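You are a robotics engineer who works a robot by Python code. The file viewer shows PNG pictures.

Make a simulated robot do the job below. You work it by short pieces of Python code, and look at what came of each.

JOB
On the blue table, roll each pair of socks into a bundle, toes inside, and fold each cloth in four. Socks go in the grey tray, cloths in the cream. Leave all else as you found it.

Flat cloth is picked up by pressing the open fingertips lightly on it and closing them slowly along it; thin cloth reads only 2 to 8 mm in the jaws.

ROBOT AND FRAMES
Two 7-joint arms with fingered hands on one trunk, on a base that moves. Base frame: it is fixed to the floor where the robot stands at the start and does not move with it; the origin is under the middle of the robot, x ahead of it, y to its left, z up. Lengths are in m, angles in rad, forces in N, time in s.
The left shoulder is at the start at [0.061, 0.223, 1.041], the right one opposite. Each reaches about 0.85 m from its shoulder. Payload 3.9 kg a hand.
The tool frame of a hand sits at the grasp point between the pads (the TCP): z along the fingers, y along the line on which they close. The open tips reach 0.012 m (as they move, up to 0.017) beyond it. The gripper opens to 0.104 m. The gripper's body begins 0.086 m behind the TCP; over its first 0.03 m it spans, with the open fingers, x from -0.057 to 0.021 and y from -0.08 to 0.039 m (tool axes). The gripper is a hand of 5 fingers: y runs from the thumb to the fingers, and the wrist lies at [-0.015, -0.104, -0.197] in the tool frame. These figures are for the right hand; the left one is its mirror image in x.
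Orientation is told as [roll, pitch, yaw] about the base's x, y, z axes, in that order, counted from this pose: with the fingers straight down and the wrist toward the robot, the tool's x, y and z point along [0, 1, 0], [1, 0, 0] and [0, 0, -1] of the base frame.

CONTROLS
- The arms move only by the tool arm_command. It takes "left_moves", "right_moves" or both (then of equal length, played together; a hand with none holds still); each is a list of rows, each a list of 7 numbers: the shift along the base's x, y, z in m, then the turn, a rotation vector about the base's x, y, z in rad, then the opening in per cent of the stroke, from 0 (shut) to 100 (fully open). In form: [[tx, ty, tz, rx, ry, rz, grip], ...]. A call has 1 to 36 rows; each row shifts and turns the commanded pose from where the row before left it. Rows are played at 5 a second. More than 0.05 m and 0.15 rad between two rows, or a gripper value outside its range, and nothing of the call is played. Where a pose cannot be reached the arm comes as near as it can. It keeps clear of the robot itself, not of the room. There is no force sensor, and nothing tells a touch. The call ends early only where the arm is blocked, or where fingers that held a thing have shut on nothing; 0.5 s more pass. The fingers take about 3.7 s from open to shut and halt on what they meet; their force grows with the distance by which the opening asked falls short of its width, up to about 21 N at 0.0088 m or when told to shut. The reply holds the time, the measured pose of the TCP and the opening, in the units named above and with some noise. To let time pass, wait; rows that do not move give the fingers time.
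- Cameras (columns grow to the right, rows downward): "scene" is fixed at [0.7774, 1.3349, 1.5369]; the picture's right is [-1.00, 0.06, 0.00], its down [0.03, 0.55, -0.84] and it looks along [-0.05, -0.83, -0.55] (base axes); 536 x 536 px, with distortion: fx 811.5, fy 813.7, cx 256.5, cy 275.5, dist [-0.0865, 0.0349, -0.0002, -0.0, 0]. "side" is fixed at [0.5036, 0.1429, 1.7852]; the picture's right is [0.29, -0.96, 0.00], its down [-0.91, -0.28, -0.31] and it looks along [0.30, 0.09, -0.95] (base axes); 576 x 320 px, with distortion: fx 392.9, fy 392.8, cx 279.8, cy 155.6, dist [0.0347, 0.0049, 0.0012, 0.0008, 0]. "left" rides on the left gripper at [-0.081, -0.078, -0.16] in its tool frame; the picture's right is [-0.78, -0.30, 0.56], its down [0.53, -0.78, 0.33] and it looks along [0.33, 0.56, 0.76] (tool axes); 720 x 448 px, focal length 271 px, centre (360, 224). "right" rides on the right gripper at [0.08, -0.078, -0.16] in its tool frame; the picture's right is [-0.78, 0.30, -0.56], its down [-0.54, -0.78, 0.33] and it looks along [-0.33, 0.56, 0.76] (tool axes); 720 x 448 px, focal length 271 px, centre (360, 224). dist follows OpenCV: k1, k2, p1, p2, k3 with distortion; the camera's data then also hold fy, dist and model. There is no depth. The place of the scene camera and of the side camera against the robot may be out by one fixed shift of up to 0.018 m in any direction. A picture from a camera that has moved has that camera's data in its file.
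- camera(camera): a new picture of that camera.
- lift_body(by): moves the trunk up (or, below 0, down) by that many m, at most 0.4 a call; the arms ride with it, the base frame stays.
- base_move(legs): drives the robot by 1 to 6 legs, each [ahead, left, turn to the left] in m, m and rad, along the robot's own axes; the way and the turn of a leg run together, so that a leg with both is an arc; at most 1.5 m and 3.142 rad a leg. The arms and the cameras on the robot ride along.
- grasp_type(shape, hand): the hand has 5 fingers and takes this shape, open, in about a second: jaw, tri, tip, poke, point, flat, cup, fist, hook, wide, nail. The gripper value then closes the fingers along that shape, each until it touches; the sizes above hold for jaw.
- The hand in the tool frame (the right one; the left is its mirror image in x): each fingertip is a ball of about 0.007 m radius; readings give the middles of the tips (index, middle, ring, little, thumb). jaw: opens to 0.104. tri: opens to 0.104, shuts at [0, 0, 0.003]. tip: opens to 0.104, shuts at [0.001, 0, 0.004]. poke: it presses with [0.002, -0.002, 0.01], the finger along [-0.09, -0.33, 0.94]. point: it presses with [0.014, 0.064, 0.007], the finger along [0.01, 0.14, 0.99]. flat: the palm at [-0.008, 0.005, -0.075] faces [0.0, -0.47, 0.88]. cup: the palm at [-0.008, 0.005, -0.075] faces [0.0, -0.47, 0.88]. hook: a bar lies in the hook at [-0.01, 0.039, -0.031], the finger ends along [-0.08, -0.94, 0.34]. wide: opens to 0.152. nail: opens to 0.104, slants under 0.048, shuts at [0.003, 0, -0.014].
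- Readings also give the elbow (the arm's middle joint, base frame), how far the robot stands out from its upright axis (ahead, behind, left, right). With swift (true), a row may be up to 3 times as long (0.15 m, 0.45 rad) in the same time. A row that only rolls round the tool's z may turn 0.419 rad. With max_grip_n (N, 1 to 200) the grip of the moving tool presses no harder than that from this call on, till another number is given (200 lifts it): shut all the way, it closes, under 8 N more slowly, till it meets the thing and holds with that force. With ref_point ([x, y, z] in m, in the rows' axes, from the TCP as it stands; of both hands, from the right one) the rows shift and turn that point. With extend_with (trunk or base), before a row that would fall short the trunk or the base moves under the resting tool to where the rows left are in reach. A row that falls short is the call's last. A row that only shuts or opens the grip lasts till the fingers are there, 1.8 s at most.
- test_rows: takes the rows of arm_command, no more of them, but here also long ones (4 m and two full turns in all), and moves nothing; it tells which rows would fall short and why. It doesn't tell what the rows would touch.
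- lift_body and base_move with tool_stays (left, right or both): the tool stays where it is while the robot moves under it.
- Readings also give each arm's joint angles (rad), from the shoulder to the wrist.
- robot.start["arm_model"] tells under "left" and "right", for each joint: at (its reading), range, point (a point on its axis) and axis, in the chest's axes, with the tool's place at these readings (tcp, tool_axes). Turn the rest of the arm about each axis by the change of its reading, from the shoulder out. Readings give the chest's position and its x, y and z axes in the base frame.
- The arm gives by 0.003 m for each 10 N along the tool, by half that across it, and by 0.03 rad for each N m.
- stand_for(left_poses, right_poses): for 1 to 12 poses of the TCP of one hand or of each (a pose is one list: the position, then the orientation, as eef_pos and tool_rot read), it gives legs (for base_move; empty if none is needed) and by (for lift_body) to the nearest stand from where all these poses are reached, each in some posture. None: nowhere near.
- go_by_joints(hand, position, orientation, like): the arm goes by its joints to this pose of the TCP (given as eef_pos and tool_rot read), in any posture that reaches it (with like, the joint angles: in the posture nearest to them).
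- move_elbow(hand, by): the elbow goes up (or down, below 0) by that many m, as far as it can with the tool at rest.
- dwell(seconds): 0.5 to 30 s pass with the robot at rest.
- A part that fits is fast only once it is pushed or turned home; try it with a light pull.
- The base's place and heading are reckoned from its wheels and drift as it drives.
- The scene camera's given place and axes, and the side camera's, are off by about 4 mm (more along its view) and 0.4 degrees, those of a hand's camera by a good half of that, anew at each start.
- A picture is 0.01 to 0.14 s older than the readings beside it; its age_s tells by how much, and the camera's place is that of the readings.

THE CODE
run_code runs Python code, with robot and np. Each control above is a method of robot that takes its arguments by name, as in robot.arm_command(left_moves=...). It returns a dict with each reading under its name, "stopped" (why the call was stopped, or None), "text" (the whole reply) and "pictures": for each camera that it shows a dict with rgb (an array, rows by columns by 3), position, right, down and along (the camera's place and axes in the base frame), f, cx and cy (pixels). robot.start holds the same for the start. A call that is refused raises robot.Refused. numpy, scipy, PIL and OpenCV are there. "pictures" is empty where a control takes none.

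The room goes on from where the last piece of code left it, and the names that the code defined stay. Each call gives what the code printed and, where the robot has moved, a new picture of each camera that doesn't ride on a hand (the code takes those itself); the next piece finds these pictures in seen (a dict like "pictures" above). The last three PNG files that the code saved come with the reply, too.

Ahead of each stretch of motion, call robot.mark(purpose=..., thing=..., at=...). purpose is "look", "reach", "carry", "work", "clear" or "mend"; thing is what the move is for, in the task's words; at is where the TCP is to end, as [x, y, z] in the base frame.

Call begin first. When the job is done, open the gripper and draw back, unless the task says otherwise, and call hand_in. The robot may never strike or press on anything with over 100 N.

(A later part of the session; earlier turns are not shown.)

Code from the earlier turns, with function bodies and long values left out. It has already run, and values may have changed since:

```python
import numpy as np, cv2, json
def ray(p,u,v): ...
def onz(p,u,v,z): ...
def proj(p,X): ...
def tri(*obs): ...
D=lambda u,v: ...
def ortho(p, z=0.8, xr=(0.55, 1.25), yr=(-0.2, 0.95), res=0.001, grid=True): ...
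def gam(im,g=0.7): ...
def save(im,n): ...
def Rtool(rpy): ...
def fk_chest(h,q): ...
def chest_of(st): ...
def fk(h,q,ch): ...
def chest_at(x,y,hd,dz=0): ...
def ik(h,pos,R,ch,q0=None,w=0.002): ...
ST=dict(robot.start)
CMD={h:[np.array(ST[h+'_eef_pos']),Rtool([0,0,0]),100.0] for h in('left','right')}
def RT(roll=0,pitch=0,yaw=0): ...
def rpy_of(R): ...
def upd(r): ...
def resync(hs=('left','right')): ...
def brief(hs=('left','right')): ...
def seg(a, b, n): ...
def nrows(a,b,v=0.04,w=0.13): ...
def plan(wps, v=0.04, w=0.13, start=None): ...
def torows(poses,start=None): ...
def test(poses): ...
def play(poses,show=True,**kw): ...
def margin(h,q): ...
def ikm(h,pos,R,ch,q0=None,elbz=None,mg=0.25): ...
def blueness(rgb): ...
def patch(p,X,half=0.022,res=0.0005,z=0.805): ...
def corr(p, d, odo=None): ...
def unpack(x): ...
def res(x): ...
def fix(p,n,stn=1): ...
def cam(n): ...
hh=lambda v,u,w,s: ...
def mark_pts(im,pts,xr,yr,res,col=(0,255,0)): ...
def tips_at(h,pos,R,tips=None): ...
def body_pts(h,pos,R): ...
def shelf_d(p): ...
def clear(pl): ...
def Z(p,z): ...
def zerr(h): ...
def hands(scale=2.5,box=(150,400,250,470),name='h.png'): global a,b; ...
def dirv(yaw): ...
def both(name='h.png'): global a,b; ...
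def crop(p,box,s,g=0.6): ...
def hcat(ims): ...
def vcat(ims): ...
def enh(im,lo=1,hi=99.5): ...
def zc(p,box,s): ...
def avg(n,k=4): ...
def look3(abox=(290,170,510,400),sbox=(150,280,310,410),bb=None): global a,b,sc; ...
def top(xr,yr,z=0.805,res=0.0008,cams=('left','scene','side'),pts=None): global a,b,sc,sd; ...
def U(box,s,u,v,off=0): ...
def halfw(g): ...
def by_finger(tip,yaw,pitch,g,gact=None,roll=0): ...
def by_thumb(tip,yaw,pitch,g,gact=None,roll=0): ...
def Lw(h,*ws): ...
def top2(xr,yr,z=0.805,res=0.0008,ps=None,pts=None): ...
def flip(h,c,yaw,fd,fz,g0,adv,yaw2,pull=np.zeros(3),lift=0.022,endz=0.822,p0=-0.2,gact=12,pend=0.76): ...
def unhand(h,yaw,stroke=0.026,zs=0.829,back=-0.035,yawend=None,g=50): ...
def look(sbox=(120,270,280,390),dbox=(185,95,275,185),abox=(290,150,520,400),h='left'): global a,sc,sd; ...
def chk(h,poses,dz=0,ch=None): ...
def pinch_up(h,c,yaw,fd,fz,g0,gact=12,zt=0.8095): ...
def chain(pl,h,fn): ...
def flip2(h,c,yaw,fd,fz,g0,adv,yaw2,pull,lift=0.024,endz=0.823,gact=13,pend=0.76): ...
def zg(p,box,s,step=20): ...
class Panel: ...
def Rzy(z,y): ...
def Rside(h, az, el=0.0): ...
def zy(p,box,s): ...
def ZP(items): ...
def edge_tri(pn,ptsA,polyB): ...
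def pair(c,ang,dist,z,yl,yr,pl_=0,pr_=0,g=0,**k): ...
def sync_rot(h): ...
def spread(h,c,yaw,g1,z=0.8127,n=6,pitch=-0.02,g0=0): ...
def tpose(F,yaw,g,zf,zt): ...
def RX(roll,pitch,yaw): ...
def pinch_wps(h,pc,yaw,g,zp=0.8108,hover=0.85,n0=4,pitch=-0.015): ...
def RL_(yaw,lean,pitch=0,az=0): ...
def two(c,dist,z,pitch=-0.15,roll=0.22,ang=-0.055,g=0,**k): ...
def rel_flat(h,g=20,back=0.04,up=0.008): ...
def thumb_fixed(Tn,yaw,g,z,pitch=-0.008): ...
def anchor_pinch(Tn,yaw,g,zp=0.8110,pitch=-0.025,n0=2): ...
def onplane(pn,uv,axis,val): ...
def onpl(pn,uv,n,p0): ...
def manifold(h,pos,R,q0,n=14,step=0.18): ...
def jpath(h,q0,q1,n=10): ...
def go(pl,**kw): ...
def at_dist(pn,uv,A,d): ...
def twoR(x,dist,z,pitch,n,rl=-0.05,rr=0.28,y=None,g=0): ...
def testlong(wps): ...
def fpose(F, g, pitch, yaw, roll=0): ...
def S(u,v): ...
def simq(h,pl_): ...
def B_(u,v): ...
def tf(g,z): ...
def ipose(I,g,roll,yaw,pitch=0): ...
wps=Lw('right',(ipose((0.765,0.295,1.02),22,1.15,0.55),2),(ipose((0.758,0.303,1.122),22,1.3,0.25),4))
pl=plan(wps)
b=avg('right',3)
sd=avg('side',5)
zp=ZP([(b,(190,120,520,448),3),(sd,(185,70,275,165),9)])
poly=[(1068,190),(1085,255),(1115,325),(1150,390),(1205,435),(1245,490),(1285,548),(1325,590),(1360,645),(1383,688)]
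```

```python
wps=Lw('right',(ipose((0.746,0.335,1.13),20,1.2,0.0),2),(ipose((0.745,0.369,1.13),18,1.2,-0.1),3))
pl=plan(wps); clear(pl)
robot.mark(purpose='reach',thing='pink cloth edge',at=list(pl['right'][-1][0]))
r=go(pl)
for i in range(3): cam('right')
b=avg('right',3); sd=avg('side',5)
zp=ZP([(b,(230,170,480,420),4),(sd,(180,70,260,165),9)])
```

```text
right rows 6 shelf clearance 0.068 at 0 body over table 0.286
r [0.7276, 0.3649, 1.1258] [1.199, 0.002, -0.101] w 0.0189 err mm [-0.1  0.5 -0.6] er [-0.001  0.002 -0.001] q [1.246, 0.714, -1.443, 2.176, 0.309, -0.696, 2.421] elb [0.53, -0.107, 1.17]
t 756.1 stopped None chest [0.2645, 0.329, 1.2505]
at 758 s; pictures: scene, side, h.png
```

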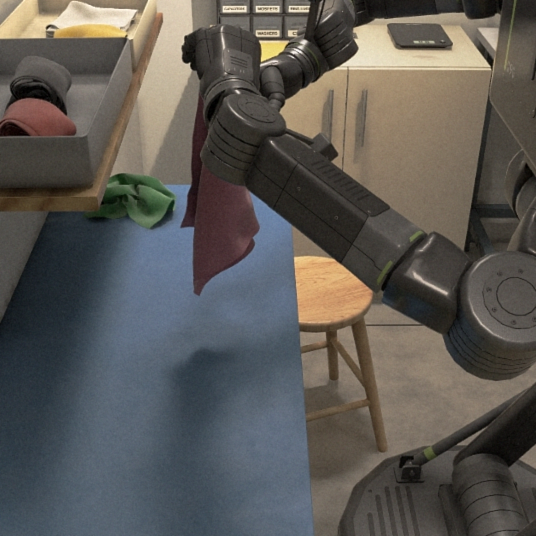

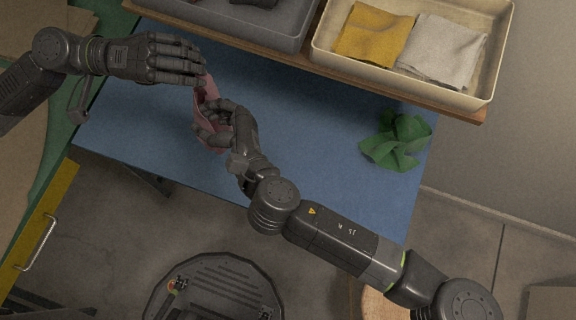

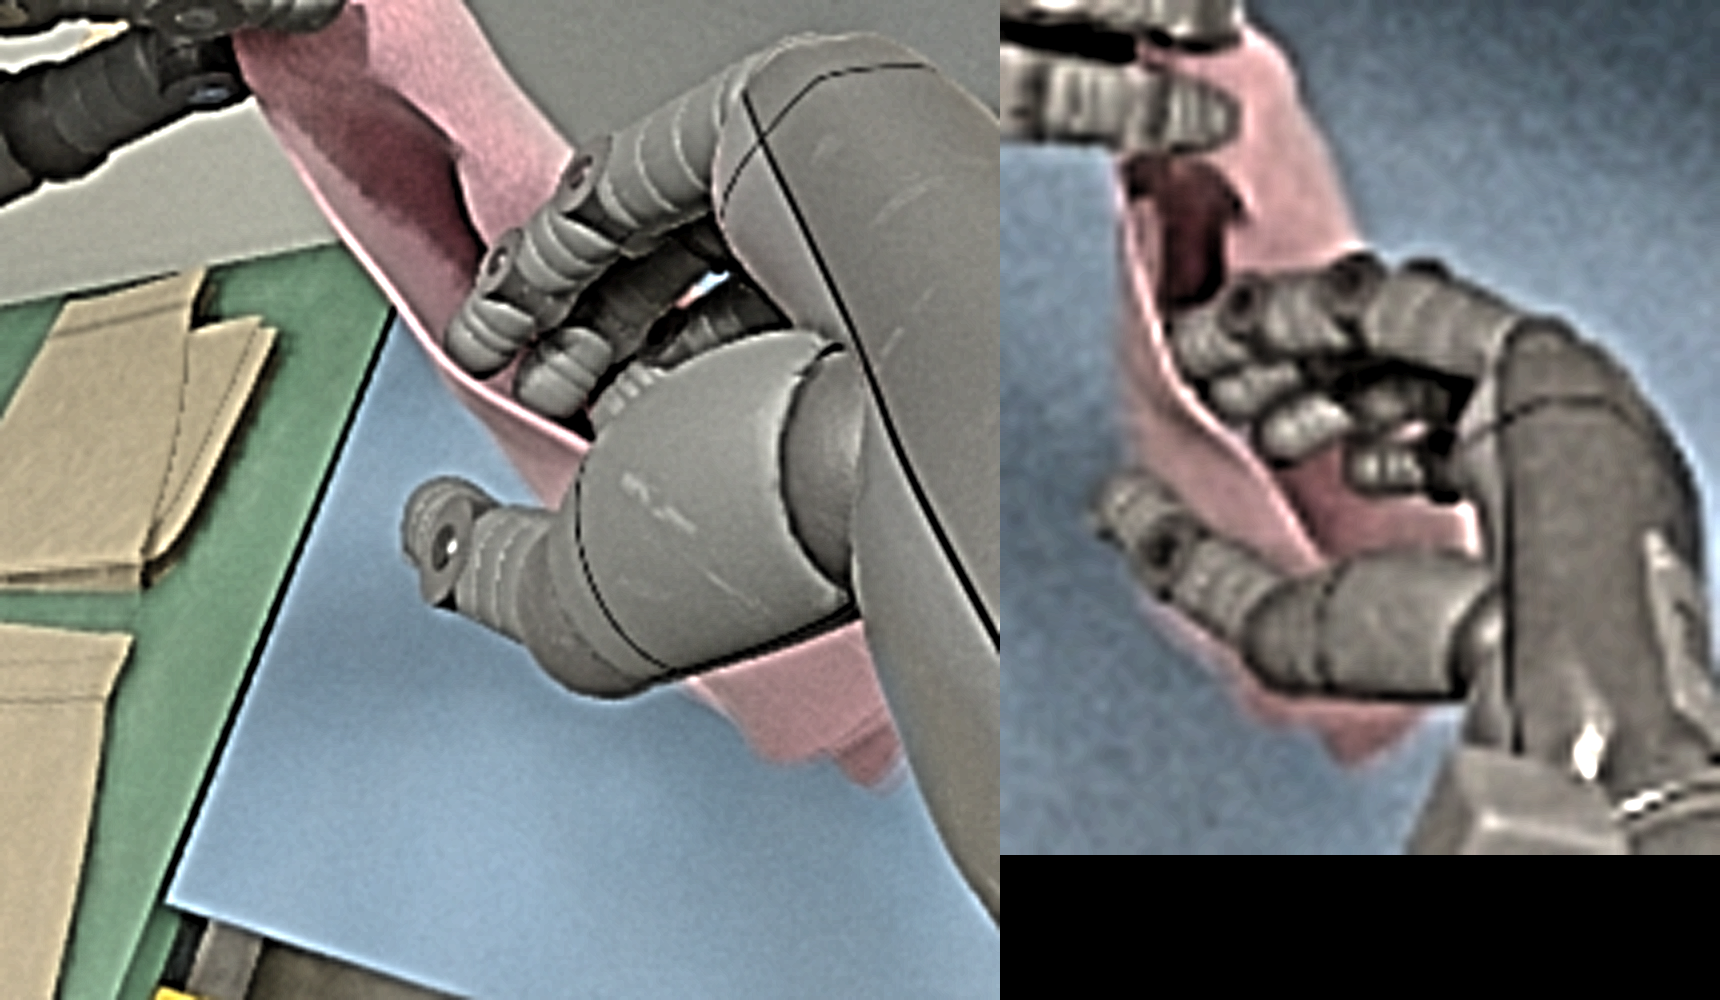

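```python
wps=Lw('right',(ipose((0.745,0.368,1.07),16,1.3,-0.1),3),(ipose((0.744,0.358,1.018),16,1.3,-0.05),3))
pl=plan(wps); clear(pl)
robot.mark(purpose='reach',thing='pink cloth corner',at=list(pl['right'][-1][0]))
r=go(pl)
for i in range(3): cam('right')
b=avg('right',3); sd=avg('side',5); a=avg('left',2); sc=avg('scene',2)
zp=ZP([(b,(230,170,480,420),4),(sd,(180,90,260,175),9)])
```

```text
right rows 6 shelf clearance 0.097 at 0 body over table 0.177
r [0.728, 0.3529, 1.0134] [1.302, -0.002, -0.054] w 0.017 err mm [ 0.   0.1 -0.3] er [ 0.002 -0.002 -0.004] q [0.84, 0.717, -1.358, 1.974, -0.124, -0.349, 2.531] elb [0.478, -0.106, 1.08]
t 759.8 stopped None chest [0.2643, 0.3286, 1.2504]
at 760 s; pictures: scene, side, h.png
```

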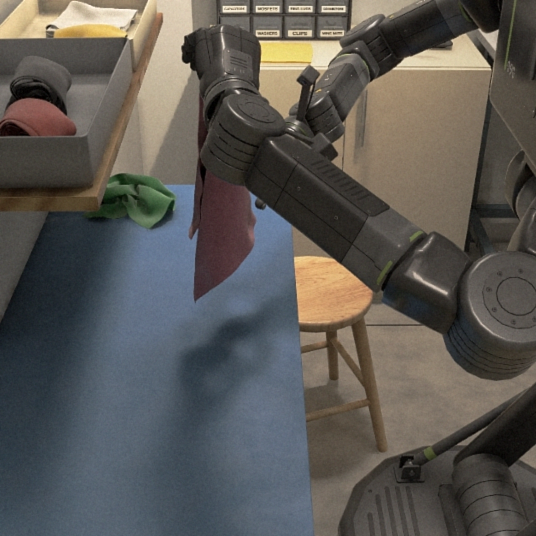

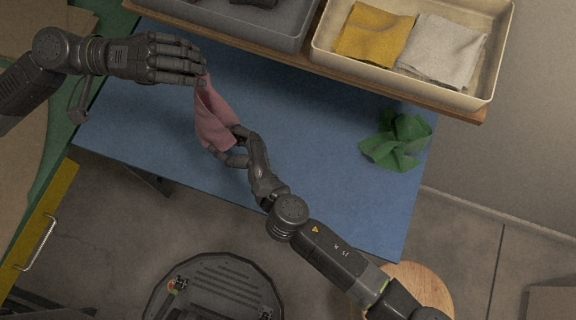

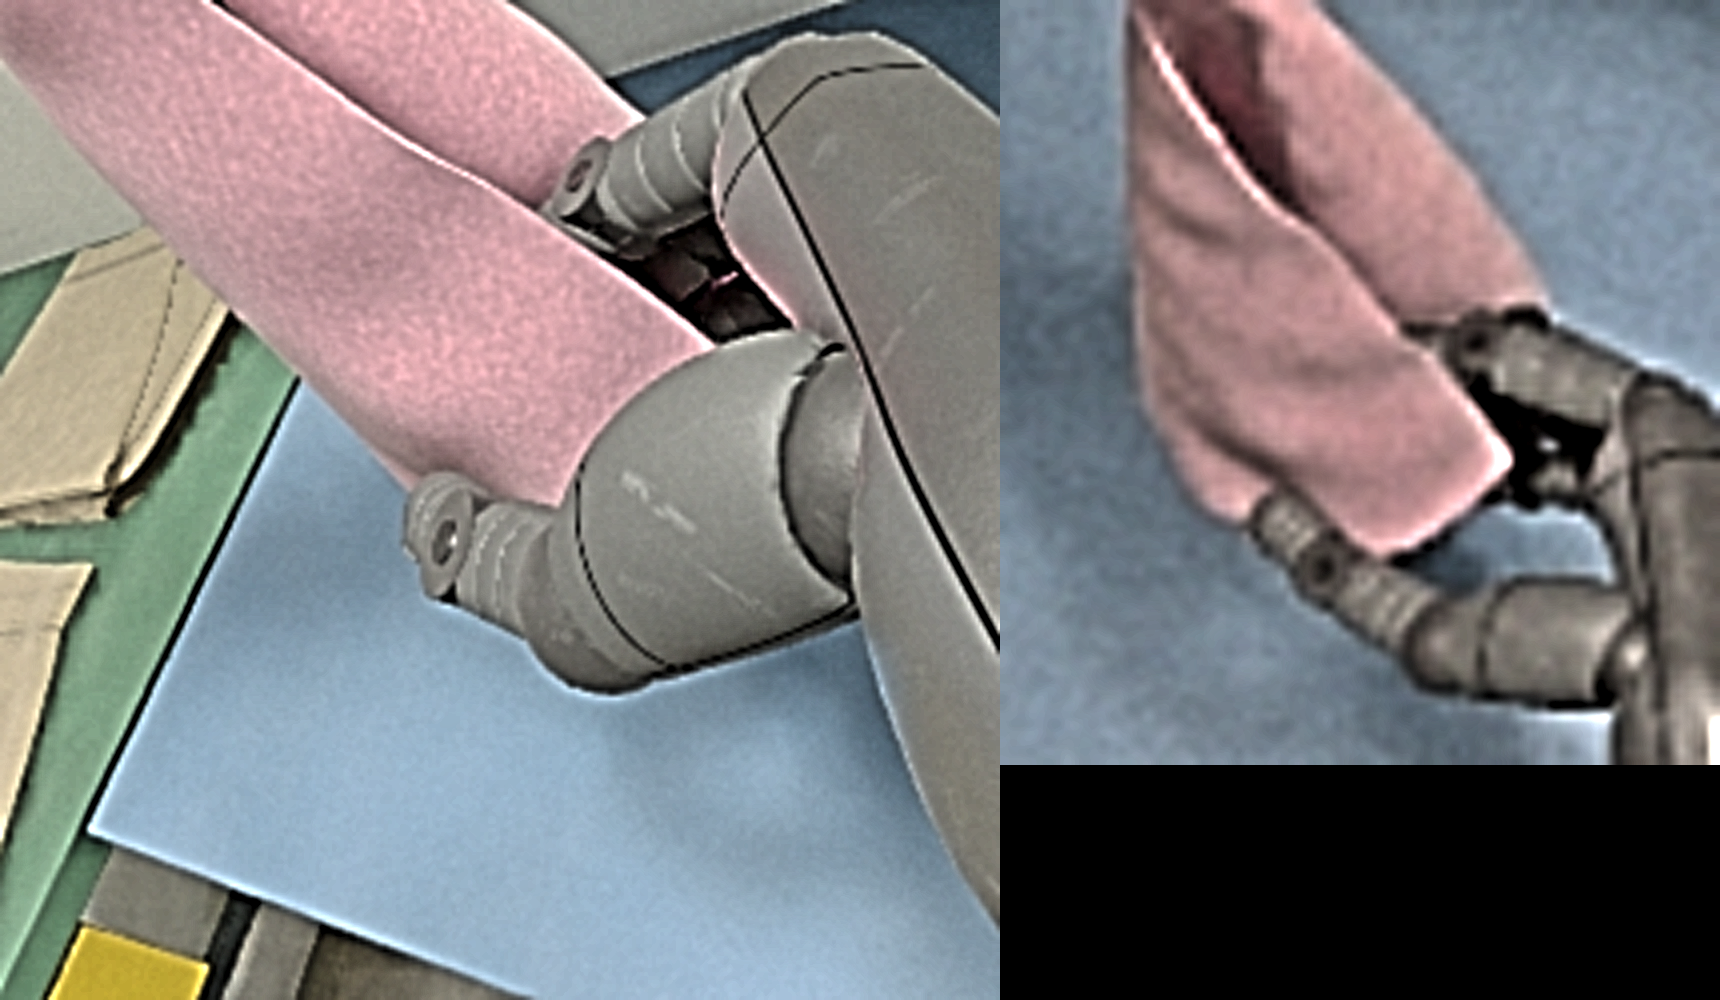

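```python
poly=[(1280,205),(1330,255),(1395,330),(1430,360),(1470,410),(1512,460)]
edge_tri(zp,[(400,135),(480,180),(560,232),(640,290),(710,345)],poly)
print(at_dist(zp,(1512,460),np.array([0.769,0.367,1.2]),0.215),[zp.z((1512,460),z).round(4) for z in (0.99,1.0)])
print([zp.z(uv,z).round(4) for uv,z in [((1460,505),0.993),((1385,555),0.99)]])
```

```text
(400, 135) [1362.  292.] (array([0.7535, 0.3439, 1.0614]), [0.0, 0.0])
(480, 180) [1408.  341.] (array([0.7492, 0.3333, 1.0511]), [0.0, 0.0])
(560, 232) [1430.  360.] (array([0.7527, 0.3319, 1.0324]), [0.0, 0.0])
(640, 290) [1458.  395.] (array([0.7524, 0.3274, 1.0143]), [0.0, 0.0])
(710, 345) [1474.  414.] (array([0.7569, 0.3282, 0.9901]), [0.0, 0.0])
[array([0.644, 0.242, 1.323]), array([0.748, 0.315, 0.992])] [array([0.7487, 0.3158, 0.99  ]), array([0.7455, 0.3136, 1.    ])]
[array([0.7335, 0.3231, 0.993 ]), array([0.7175, 0.3365, 0.99  ])]
at 760 s; pictures: none, as the robot has not moved
```

```python
wps=Lw('right',(ipose((0.744,0.336,1.011),18,1.3,0.3),4))
pl=plan(wps)
robot.mark(purpose='reach',thing='pink cloth corner',at=list(pl['right'][-1][0]))
r=go(pl)
for i in range(3): cam('right')
b=avg('right',3); sd=avg('side',5)
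zp=ZP([(b,(260,190,440,350),5),(sd,(195,105,265,175),11)])
```

```text
r [0.7299, 0.3252, 1.0065] [1.306, 0.002, 0.295] w 0.0186 err mm [ 0.2 -0.2 -0.2] er [ 0.005  0.004 -0.005] q [1.141, 0.759, -1.639, 1.714, 0.012, 0.239, 2.531] elb [0.5099, -0.118, 1.144]
t 761.6 stopped None chest [0.265, 0.3284, 1.2504]
at 762 s; pictures: scene, side, h.png
```

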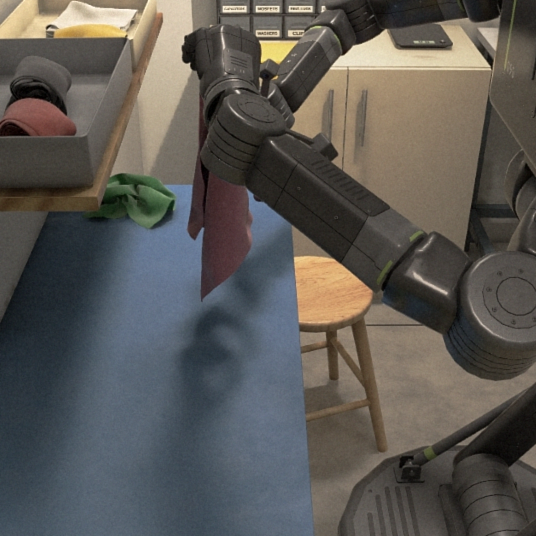

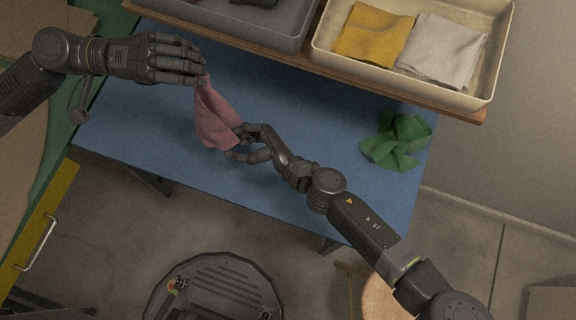

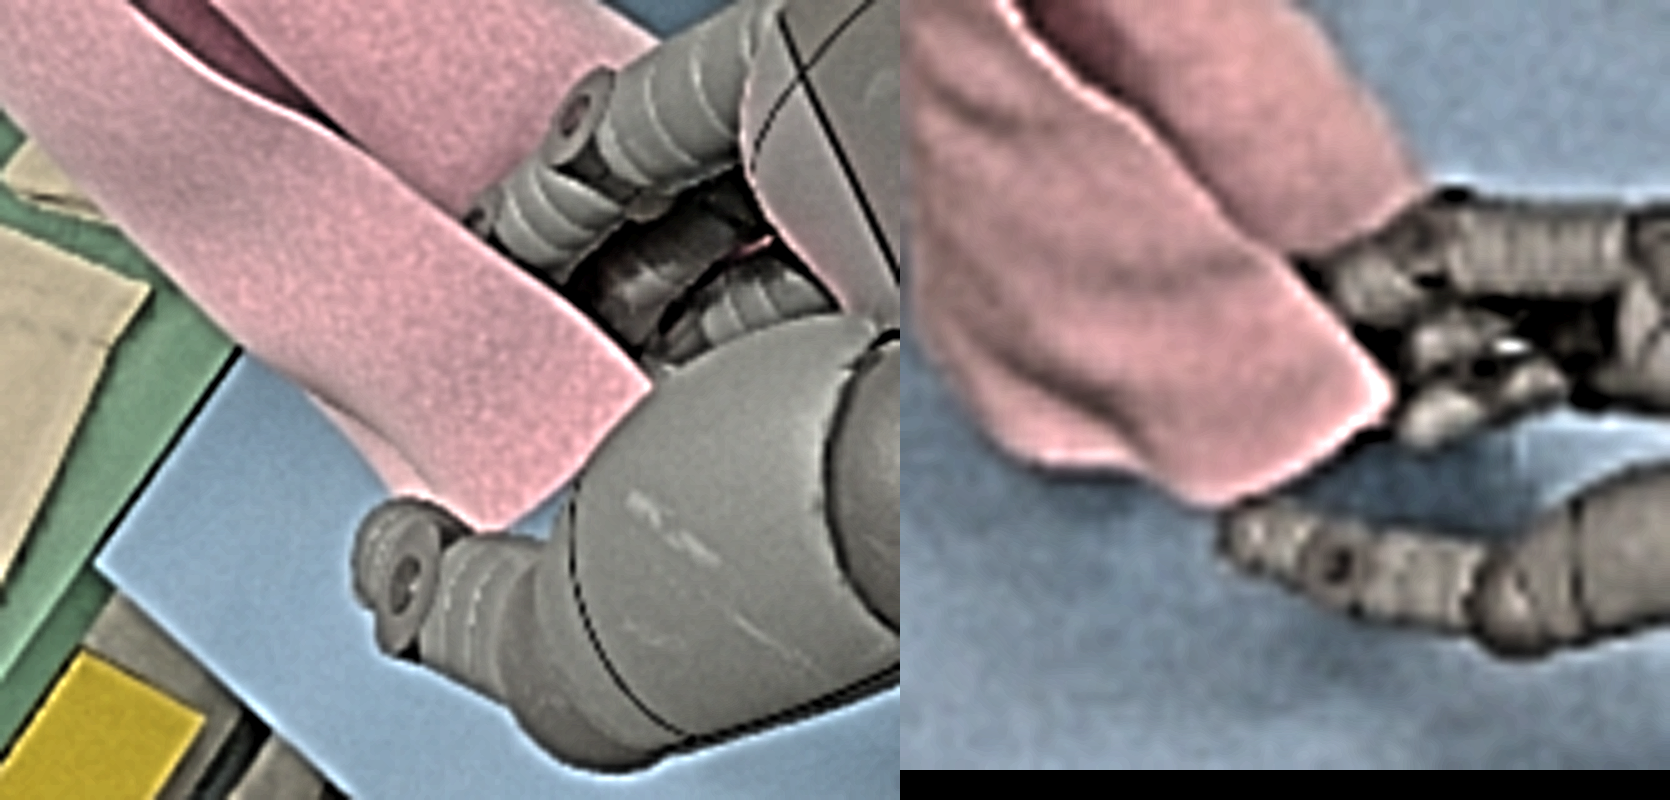

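```python
A=zp.tri((652,387),(1395,398)); print(A)
edge_tri(zp,[(560,300),(470,230)],[(1395,398),(1340,325),(1270,255),(1200,190)])
edge_tri(zp,[(590,460),(500,528)],[(1395,398),(1320,455),(1215,507),(1150,470)])
p,R_,_=CMD['right']; print('A in tool',(R_.T@(A[0]-p)).round(4))
```

```text
(array([0.7481, 0.3079, 0.9973]), [0.0001, 0.0001])
(560, 300) [1358.  349.] (array([0.7501, 0.314 , 1.0143]), [0.0001, 0.0001])
(470, 230) [1325.  310.] (array([0.7504, 0.3188, 1.0298]), [0.0, 0.0])
(590, 460) [1332.  446.] (array([0.737 , 0.3173, 0.9919]), [0.0001, 0.0001])
(500, 528) [1241.  494.] (array([0.7239, 0.3319, 0.9875]), [0.0, 0.0])
A in tool [-0.015   0.0124 -0.0188]
at 762 s; pictures: none, as the robot has not moved
```

```python
I=(0.7455,0.328,1.009)
wps=Lw('right',(ipose(I,15,1.3,0.3),1),(ipose(I,0,1.3,0.3),4),(ipose(I,0,1.3,0.3),2))
pl=plan(wps)
robot.mark(purpose='reach',thing='pink cloth corner',at=list(pl['right'][-1][0]))
r=go(pl)
b=avg('right',3); sd=avg('side',5)
zp=ZP([(b,(260,190,440,350),5),(sd,(195,105,265,175),11)]); print(ST['right_fingertips'])
```

```text
r [0.7396, 0.3207, 1.0044] [1.304, 0.002, 0.302] w 0.0 err mm [-0.5  0.6 -0.3] er [0.003 0.003 0.002] q [1.157, 0.747, -1.651, 1.665, 0.014, 0.281, 2.539] elb [0.514, -0.115, 1.146]
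t 764.3 stopped None chest [0.2646, 0.3285, 1.2504]
[[0.0068, 0.0048, 0.0053], [-0.012, 0.002, 0.0043], [-0.028, 0.0, 0.0002], [-0.0426, 0.0006, -0.0122], [0.0005, -0.009, 0.0036]]
at 765 s; pictures: scene, side, h.png
```

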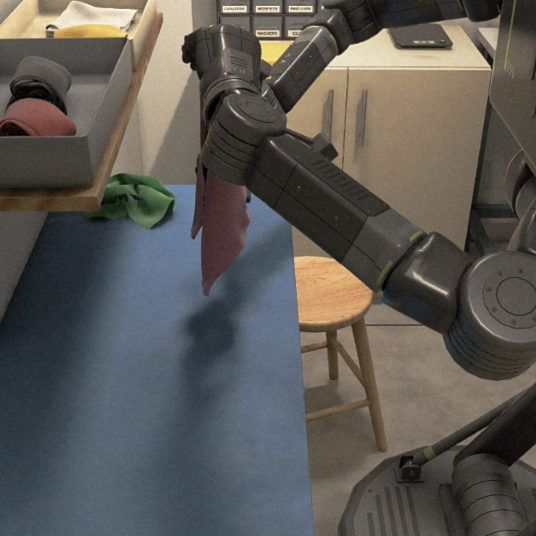

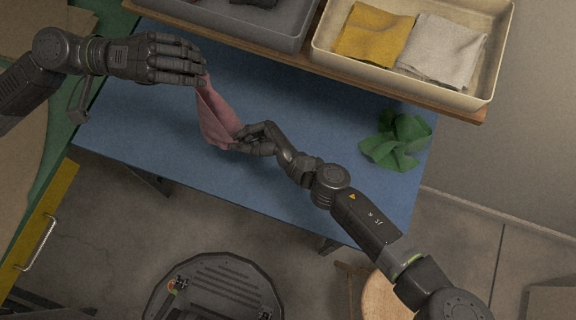

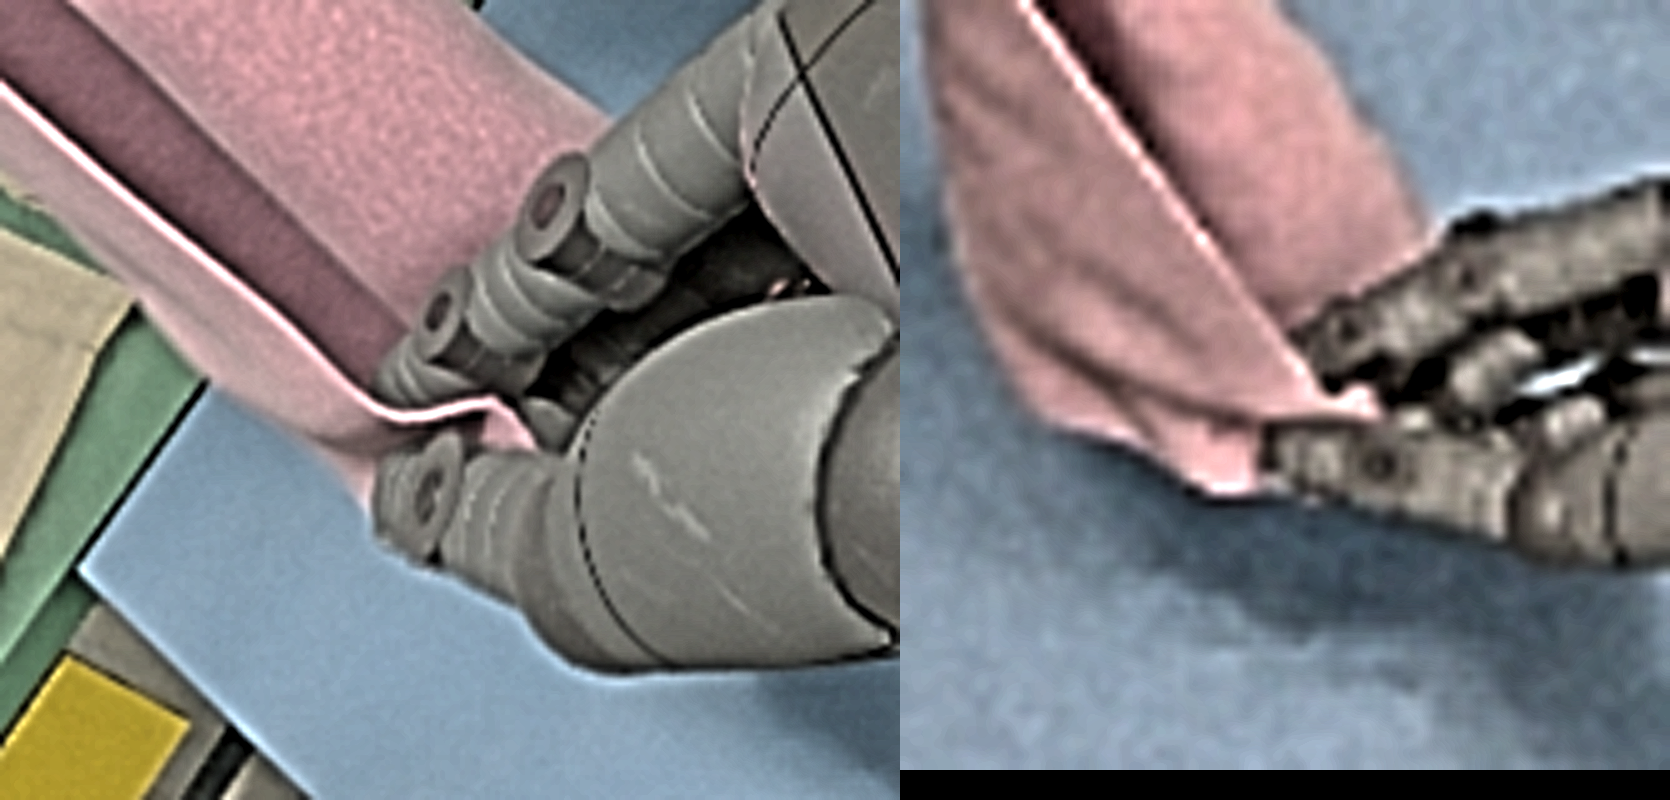

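```python
yc=0.33
wps=[{'left':((0.765,0.40,1.17),RT(0.45,-0.55,-1.3),0),'right':((0.745,0.275,1.035),RT(1.05,0,0.2),0),'n':7},
     {'left':((0.76,0.425,1.12),RT(0.15,-0.25,-0.6),0),'right':((0.755,0.24,1.07),RT(0.65,-0.03,0.05),0),'n':6},
     twoR(0.76,0.198,1.085,-0.05,5)]
pl=plan(wps); clear(pl); ch=chest_of(ST)
print(simq('left',pl['left'])[-1],simq('right',pl['right'])[-1])
print([round(float(np.linalg.norm(l[0]-r_[0])),3) for l,r_ in zip(pl['left'],pl['right'])])
robot.mark(purpose='work',thing='pink cloth',at=[0.76,0.33,1.085])
r=go(pl)
for i in range(6): cam('right')
b=avg('right',2); sc=avg('scene',2); a=avg('left',2); sd=avg('side',2)
both()
```

```text
left rows 18 shelf clearance 0.063 at 17 body over table 0.307
right rows 18 shelf clearance 0.057 at 12 body over table 0.174
[ 1.33  0.73 -1.2   2.09  0.86 -1.58  1.23] [ 2.23  0.55 -2.32  2.09  1.03 -0.73  1.93]
[0.197, 0.192, 0.189, 0.186, 0.185, 0.184, 0.185, 0.182, 0.181, 0.181, 0.183, 0.187, 0.192, 0.192, 0.193, 0.194, 0.196, 0.198]
l [0.7647, 0.4317, 1.0846] [-0.047, -0.056, -0.058] w 0.0035 err mm [-0.7  2.8 -0.4] er [ 0.003 -0.006 -0.003] q [1.494, 0.773, -1.388, 2.103, 0.918, -1.478, 1.316] elb [0.571, 0.752, 1.234]
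r [0.7541, 0.2317, 1.0844] [0.285, -0.049, -0.052] w 0.0 err mm [-0.5  0.6 -0.6] er [0.005 0.001 0.003] q [2.314, 0.489, -2.417, 2.1, 1.004, -0.646, 2.021] elb [0.514, -0.049, 1.439]
t 769.1 stopped None chest [0.2648, 0.3287, 1.2502]
at 770 s; pictures: scene, side, h.png
```

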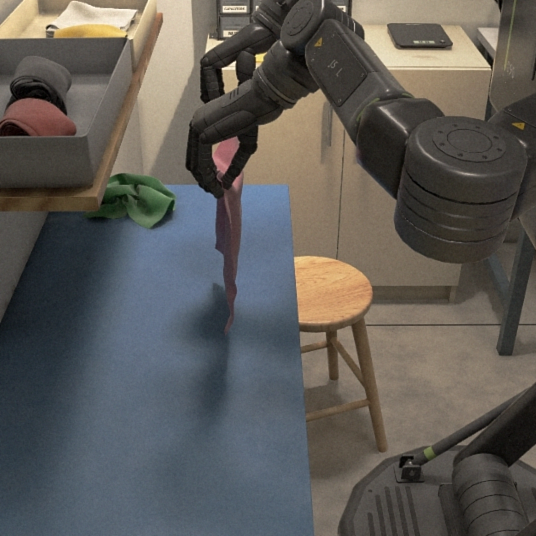

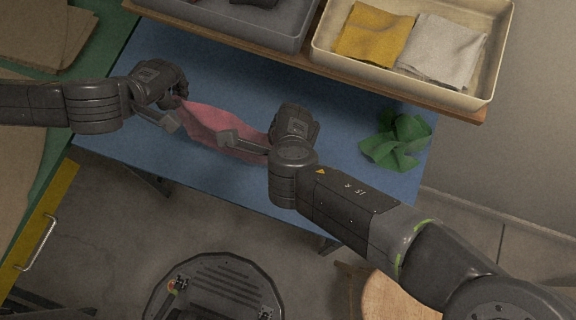

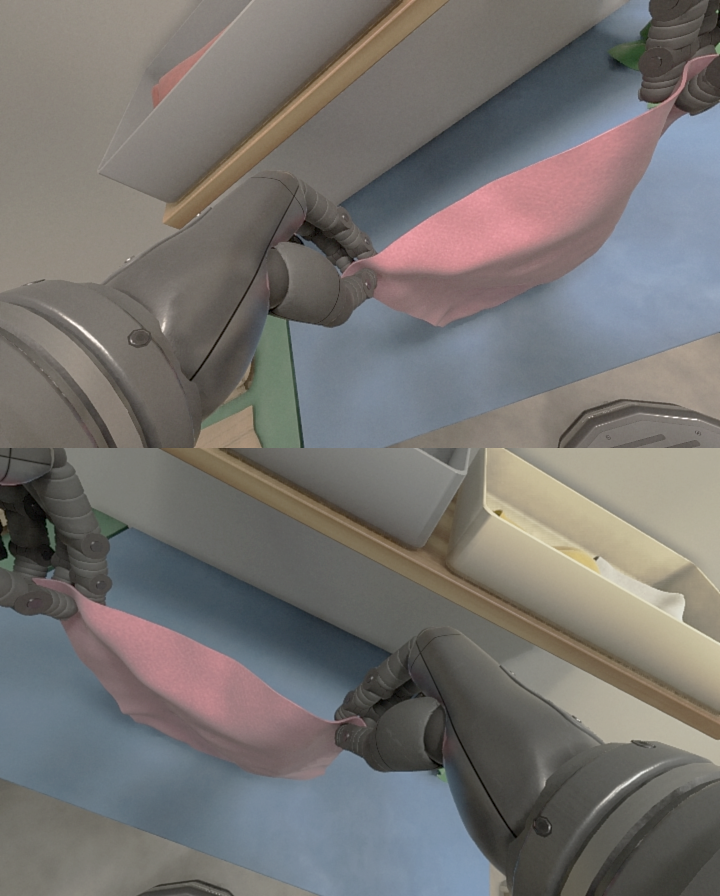

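```python
b=avg('right',3); sc=avg('scene',4); a=avg('left',3); sd=avg('side',3)
zp=ZP([(a,(340,40,720,340),2),(b,(20,110,380,345),2),(sc,(200,120,260,345),3)])
```

```text
at 770 s; pictures: h.png
```

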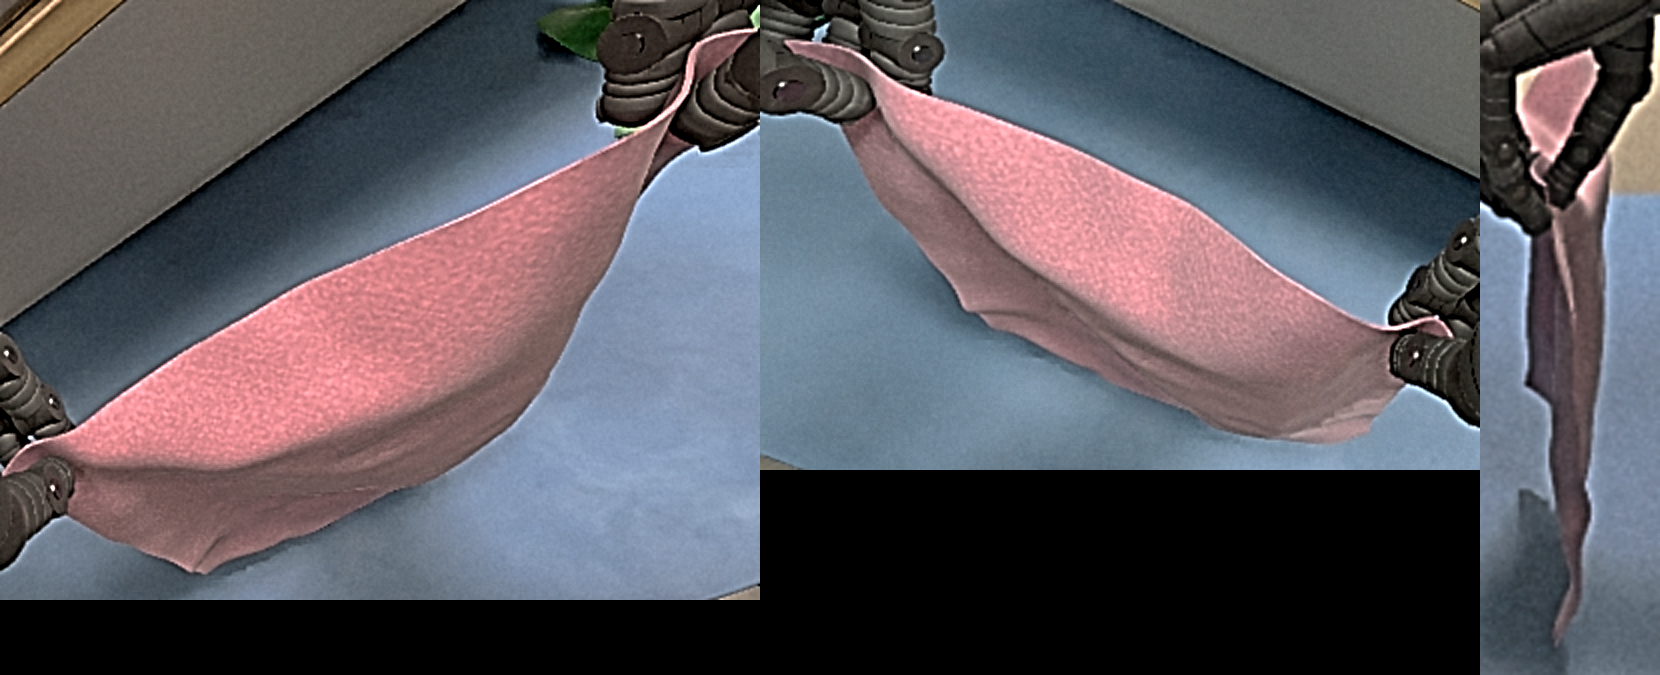

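```python
print('BL',zp.tri((200,573),(965,310),(1557,645)))
print('BR',zp.tri((1368,432),(1527,387)))
edge_tri(zp,[(130,388),(200,345),(290,290),(400,243),(520,190),(620,142)],[(880,80),(940,100),(1070,150),(1190,203),(1270,265),(1350,320),(1390,330)])
print('tipL',zp.tri((5,472),(785,43)))
print('tipR',zp.tri((755,35),(1450,336)))
```

```text
BL (array([0.7614, 0.4601, 0.8696]), [0.0098, 0.0094, 0.0044])
BR (array([0.7771, 0.2053, 0.849 ]), [0.0008, 0.0008])
(130, 388) [880.  80.] (array([0.7426, 0.3843, 1.1311]), [0.0006, 0.0006])
(200, 345) [1010.  127.] (array([0.7517, 0.3654, 1.1159]), [0.0, 0.0])
(290, 290) [1140.  181.] (array([0.7607, 0.3368, 1.0991]), [0.0, 0.0])
(400, 243) [1233.  237.] (array([0.7594, 0.3057, 1.0897]), [0.0001, 0.0001])
(520, 190) [1287.  276.] (array([0.7483, 0.2834, 1.0994]), [0.0001, 0.0001])
(620, 142) [1327.  304.] (array([0.7413, 0.2687, 1.1064]), [0.0, 0.0])
tipL (array([0.7616, 0.4406, 1.0982]), [0.0016, 0.0016])
tipR (array([0.7527, 0.2261, 1.0931]), [0.0002, 0.0002])
at 770 s; pictures: none, as the robot has not moved
```

```python
D=0.206
wps=[twoR(0.715,0.203,1.07,0.0,2),twoR(0.69,D,1.052,0.04,3),twoR(0.70,D,1.032,0.03,2),twoR(0.72,D,1.012,0.0,1),twoR(0.76,D,0.975,-0.08,2),twoR(0.81,D,0.935,-0.16,2),twoR(0.852,D,0.903,-0.23,2),twoR(0.878,D,0.888,-0.27,2)]
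pl=plan(wps); clear(pl)
robot.mark(purpose='work',thing='pink cloth',at=[0.878,0.33,0.888])
r=go(pl)
b=avg('right',3); sc=avg('scene',3); a=avg('left',3); sd=avg('side',3)
top2((0.62,0.92),(0.16,0.50),z=0.803,ps=(a,b,sc))
both()
```

```text
left rows 16 shelf clearance 0.084 at 0 body over table 0.112
right rows 16 shelf clearance 0.083 at 0 body over table 0.106
l [0.884, 0.4352, 0.8887] [-0.051, -0.267, -0.058] w 0.0035 err mm [0.3 2.4 0.7] er [-0.001  0.003 -0.003] q [1.134, 0.63, -1.571, 1.595, 0.269, -0.932, 1.442] elb [0.572, 0.714, 1.132]
r [0.8712, 0.2278, 0.8869] [0.281, -0.27, -0.052] w 0.0 err mm [-1.1  0.6 -1.1] er [ 0.001 -0.     0.003] q [1.473, 0.478, -2.115, 1.557, 0.188, -0.705, 2.129] elb [0.582, -0.046, 1.209]
t 774.4 stopped None chest [0.2655, 0.3283, 1.2494]
at 775 s; pictures: scene, side, o.png, h.png
```

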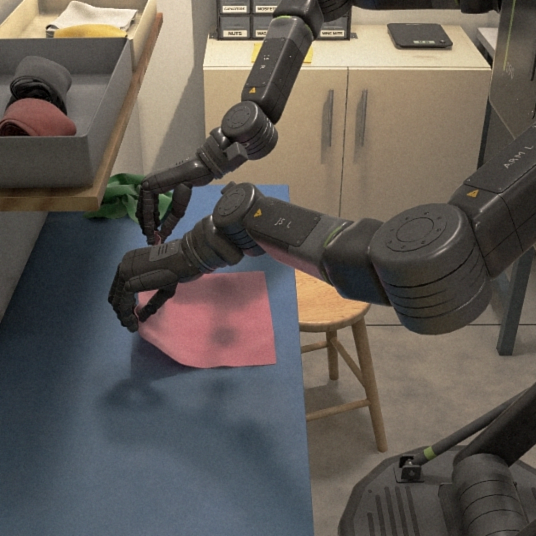

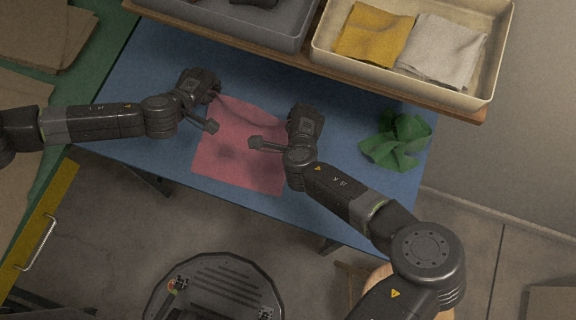

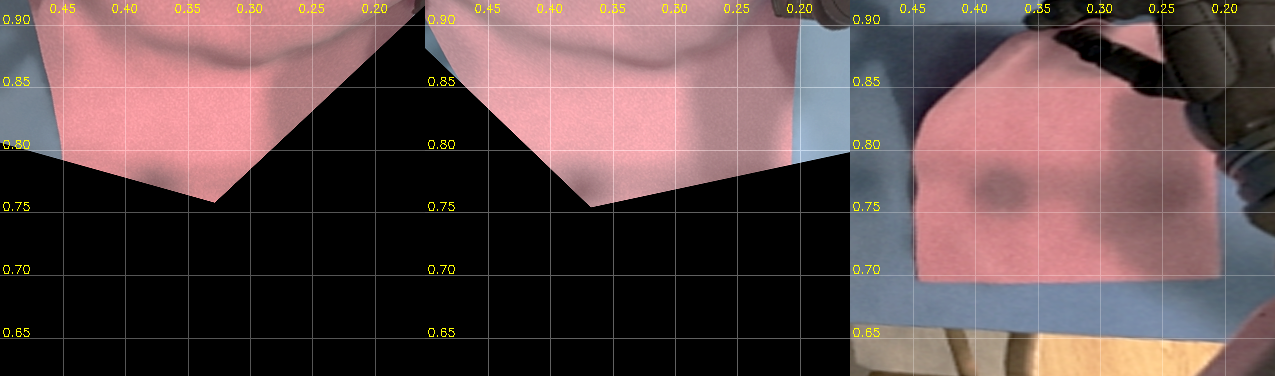

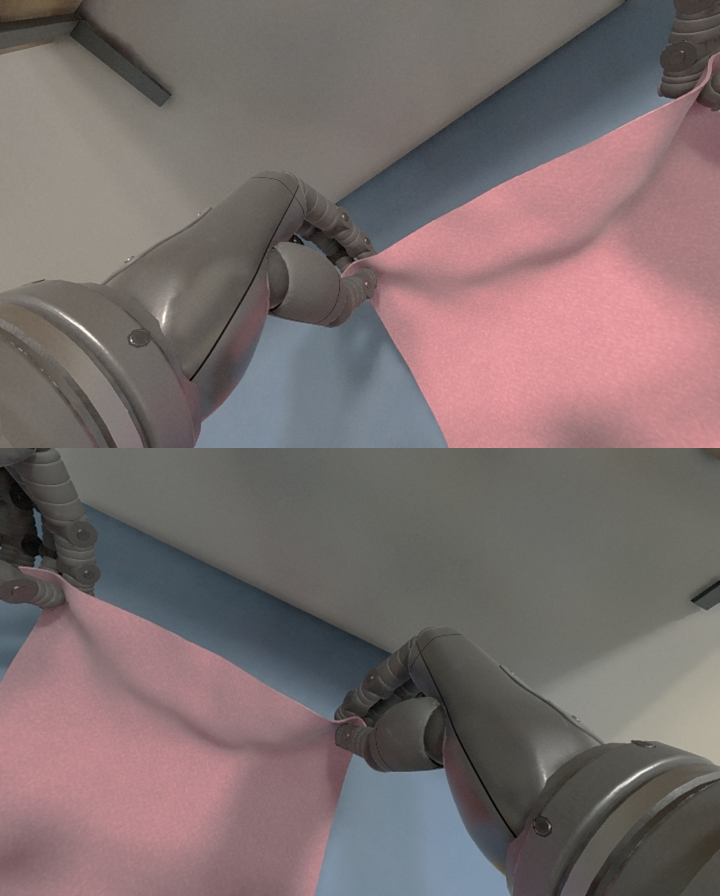

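```python
print(onz(sd,193,176,0.803).round(4),onz(sd,283,198,0.803).round(4))
def twoA(x,y,dist,z,pitch,n,ang,rl=-0.05,rr=0.28,g=0):
    u=np.array([np.sin(ang),-np.cos(ang),0]); c=np.array([x,y,z])
    return {'left':(c-u*dist/2,RT(rl,pitch,ang),g),'right':(c+u*dist/2,RT(rr,pitch,ang),g),'n':n}
ym=0.324
wps=[twoA(0.835,0.328,D,0.897,-0.3,2,-0.03),twoA(0.785,0.325,D,0.893,-0.38,2,0.0),twoA(0.747,ym,D,0.868,-0.47,2,0.01),twoA(0.725,ym,D,0.838,-0.55,2,0.01),twoA(0.717,ym,D,0.823,-0.58,2,0.01)]
pl=plan(wps); clear(pl)
robot.mark(purpose='work',thing='pink cloth',at=[0.717,ym,0.823])
r=go(pl)
b=avg('right',3); sc=avg('scene',3); a=avg('left',3); sd=avg('side',3)
top2((0.62,0.92),(0.16,0.50),z=0.808,ps=(a,b,sc,sd))
both()
```

```text
[0.6838 0.4317 0.803 ] [0.6966 0.1951 0.803 ]
left rows 10 shelf clearance 0.115 at 0 body over table 0.045
right rows 10 shelf clearance 0.119 at 0 body over table 0.040
l [0.7155, 0.4284, 0.8244] [-0.047, -0.581, 0.005] w 0.0035 err mm [-0.5  1.4  1.4] er [ 0.003 -0.001 -0.003] q [0.731, 0.677, -1.749, 1.93, -0.616, -1.393, 1.916] elb [0.497, 0.731, 1.049]
r [0.7176, 0.2217, 0.8219] [0.286, -0.579, 0.009] w 0.0 err mm [-0.4  0.7 -1.1] er [0.005 0.001 0.002] q [1.038, 0.648, -2.119, 1.861, -0.675, -1.182, 2.354] elb [0.512, -0.091, 1.103]
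t 777.6 stopped None chest [0.2635, 0.3282, 1.2502]
at 778 s; pictures: scene, side, o.png, h.png
```

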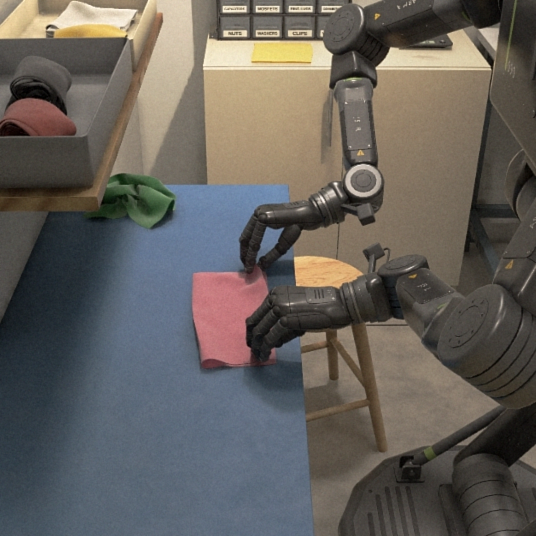

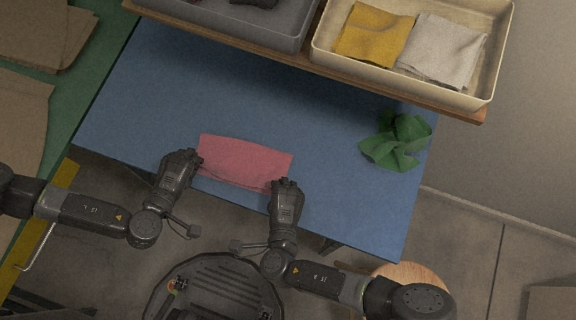

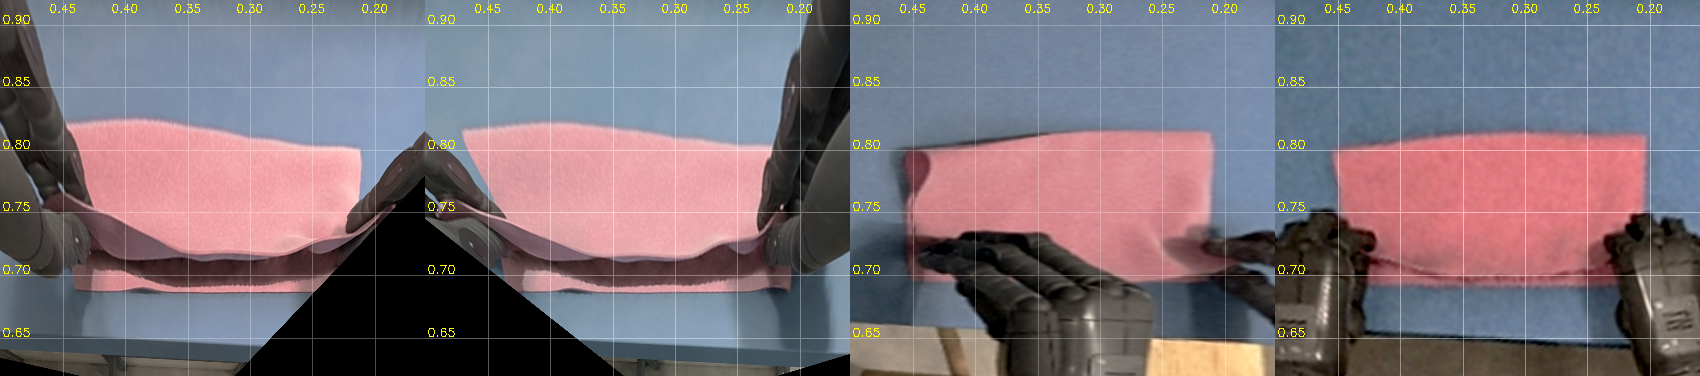

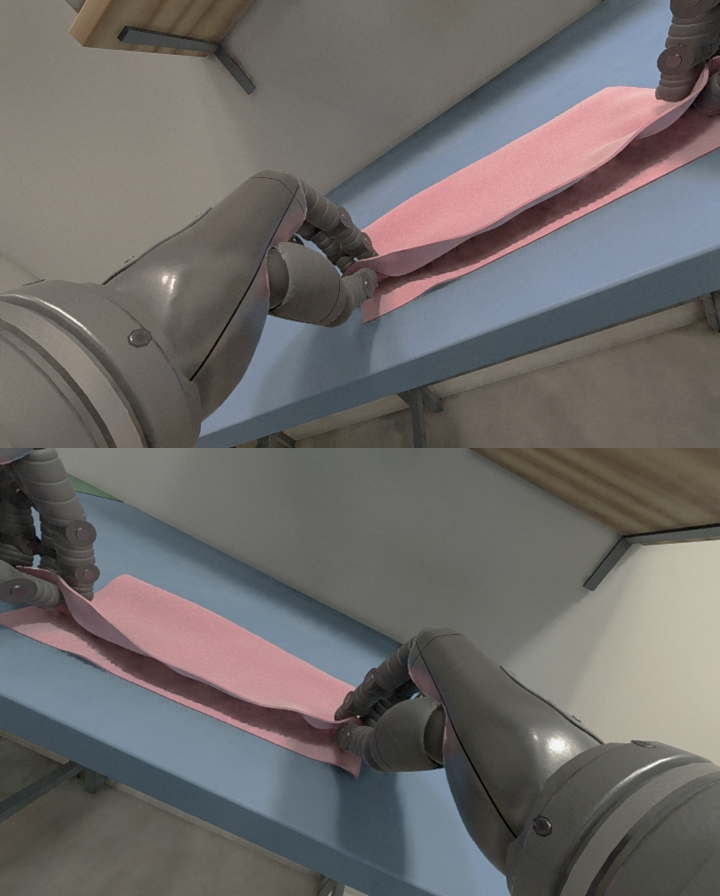

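```python
rl_=rel_flat('left'); rr_=rel_flat('right')
wps=[{'left':rl_[0],'right':rr_[0],'n':5},{'left':rl_[1],'right':rr_[1],'n':3},
     {'left':((0.70,0.49,0.89),RT(-0.3,-0.45,-0.05),22),'right':((0.69,0.21,0.90),RT(0.2,-0.5,0.3),26),'n':3},
     {'left':((0.80,0.58,0.93),RT(-0.8,-0.2,-0.15),22),'right':((0.745,0.24,0.93),RT(0.05,-0.4,0.95),32),'n':6}]
pl=plan(wps); clear(pl); ch=chest_of(ST)
print(simq('left',pl['left'])[-1]); print(simq('right',pl['right'])[-9::2])
robot.mark(purpose='clear',thing='pink cloth',at=[0.745,0.24,0.93])
r=go(pl)
b=avg('right',3); sc=avg('scene',4); a=avg('left',3); sd=avg('side',4)
top2((0.64,0.88),(0.16,0.50),z=0.806,ps=(a,b,sc,sd))
both()
```

```text
left rows 17 shelf clearance 0.143 at 16 body over table 0.046
right rows 17 shelf clearance 0.137 at 16 body over table 0.041
[ 0.91  1.18 -1.38  1.51 -0.32  0.39  2.37]
[array([ 1.12,  0.75, -2.17,  2.06, -0.66, -1.16,  2.25]), array([ 1.34,  0.86, -2.21,  2.15, -0.55, -0.9 ,  2.15]), array([ 1.46,  0.85, -2.24,  2.08, -0.55, -0.64,  2.13]), array([ 1.54,  0.82, -2.23,  1.97, -0.59, -0.36,  2.13]), array([ 1.54,  0.79, -2.13,  1.83, -0.65, -0.06,  2.12])]
l [0.7997, 0.5815, 0.9307] [-0.799, -0.202, -0.152] w 0.0227 err mm [-0.3  1.5  0.7] er [ 0.001 -0.002 -0.002] q [0.812, 1.187, -1.25, 1.532, -0.452, 0.398, 2.463] elb [0.433, 0.84, 1.158]
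r [0.7453, 0.2414, 0.9282] [0.051, -0.396, 0.949] w 0.0335 err mm [ 0.3  1.4 -1.8] er [-0.003  0.003 -0.001] q [1.545, 0.789, -2.133, 1.841, -0.592, -0.068, 2.053] elb [0.524, -0.128, 1.232]
t 782.3 stopped None chest [0.2642, 0.3292, 1.2496]
at 782 s; pictures: scene, side, o.png, h.png
```

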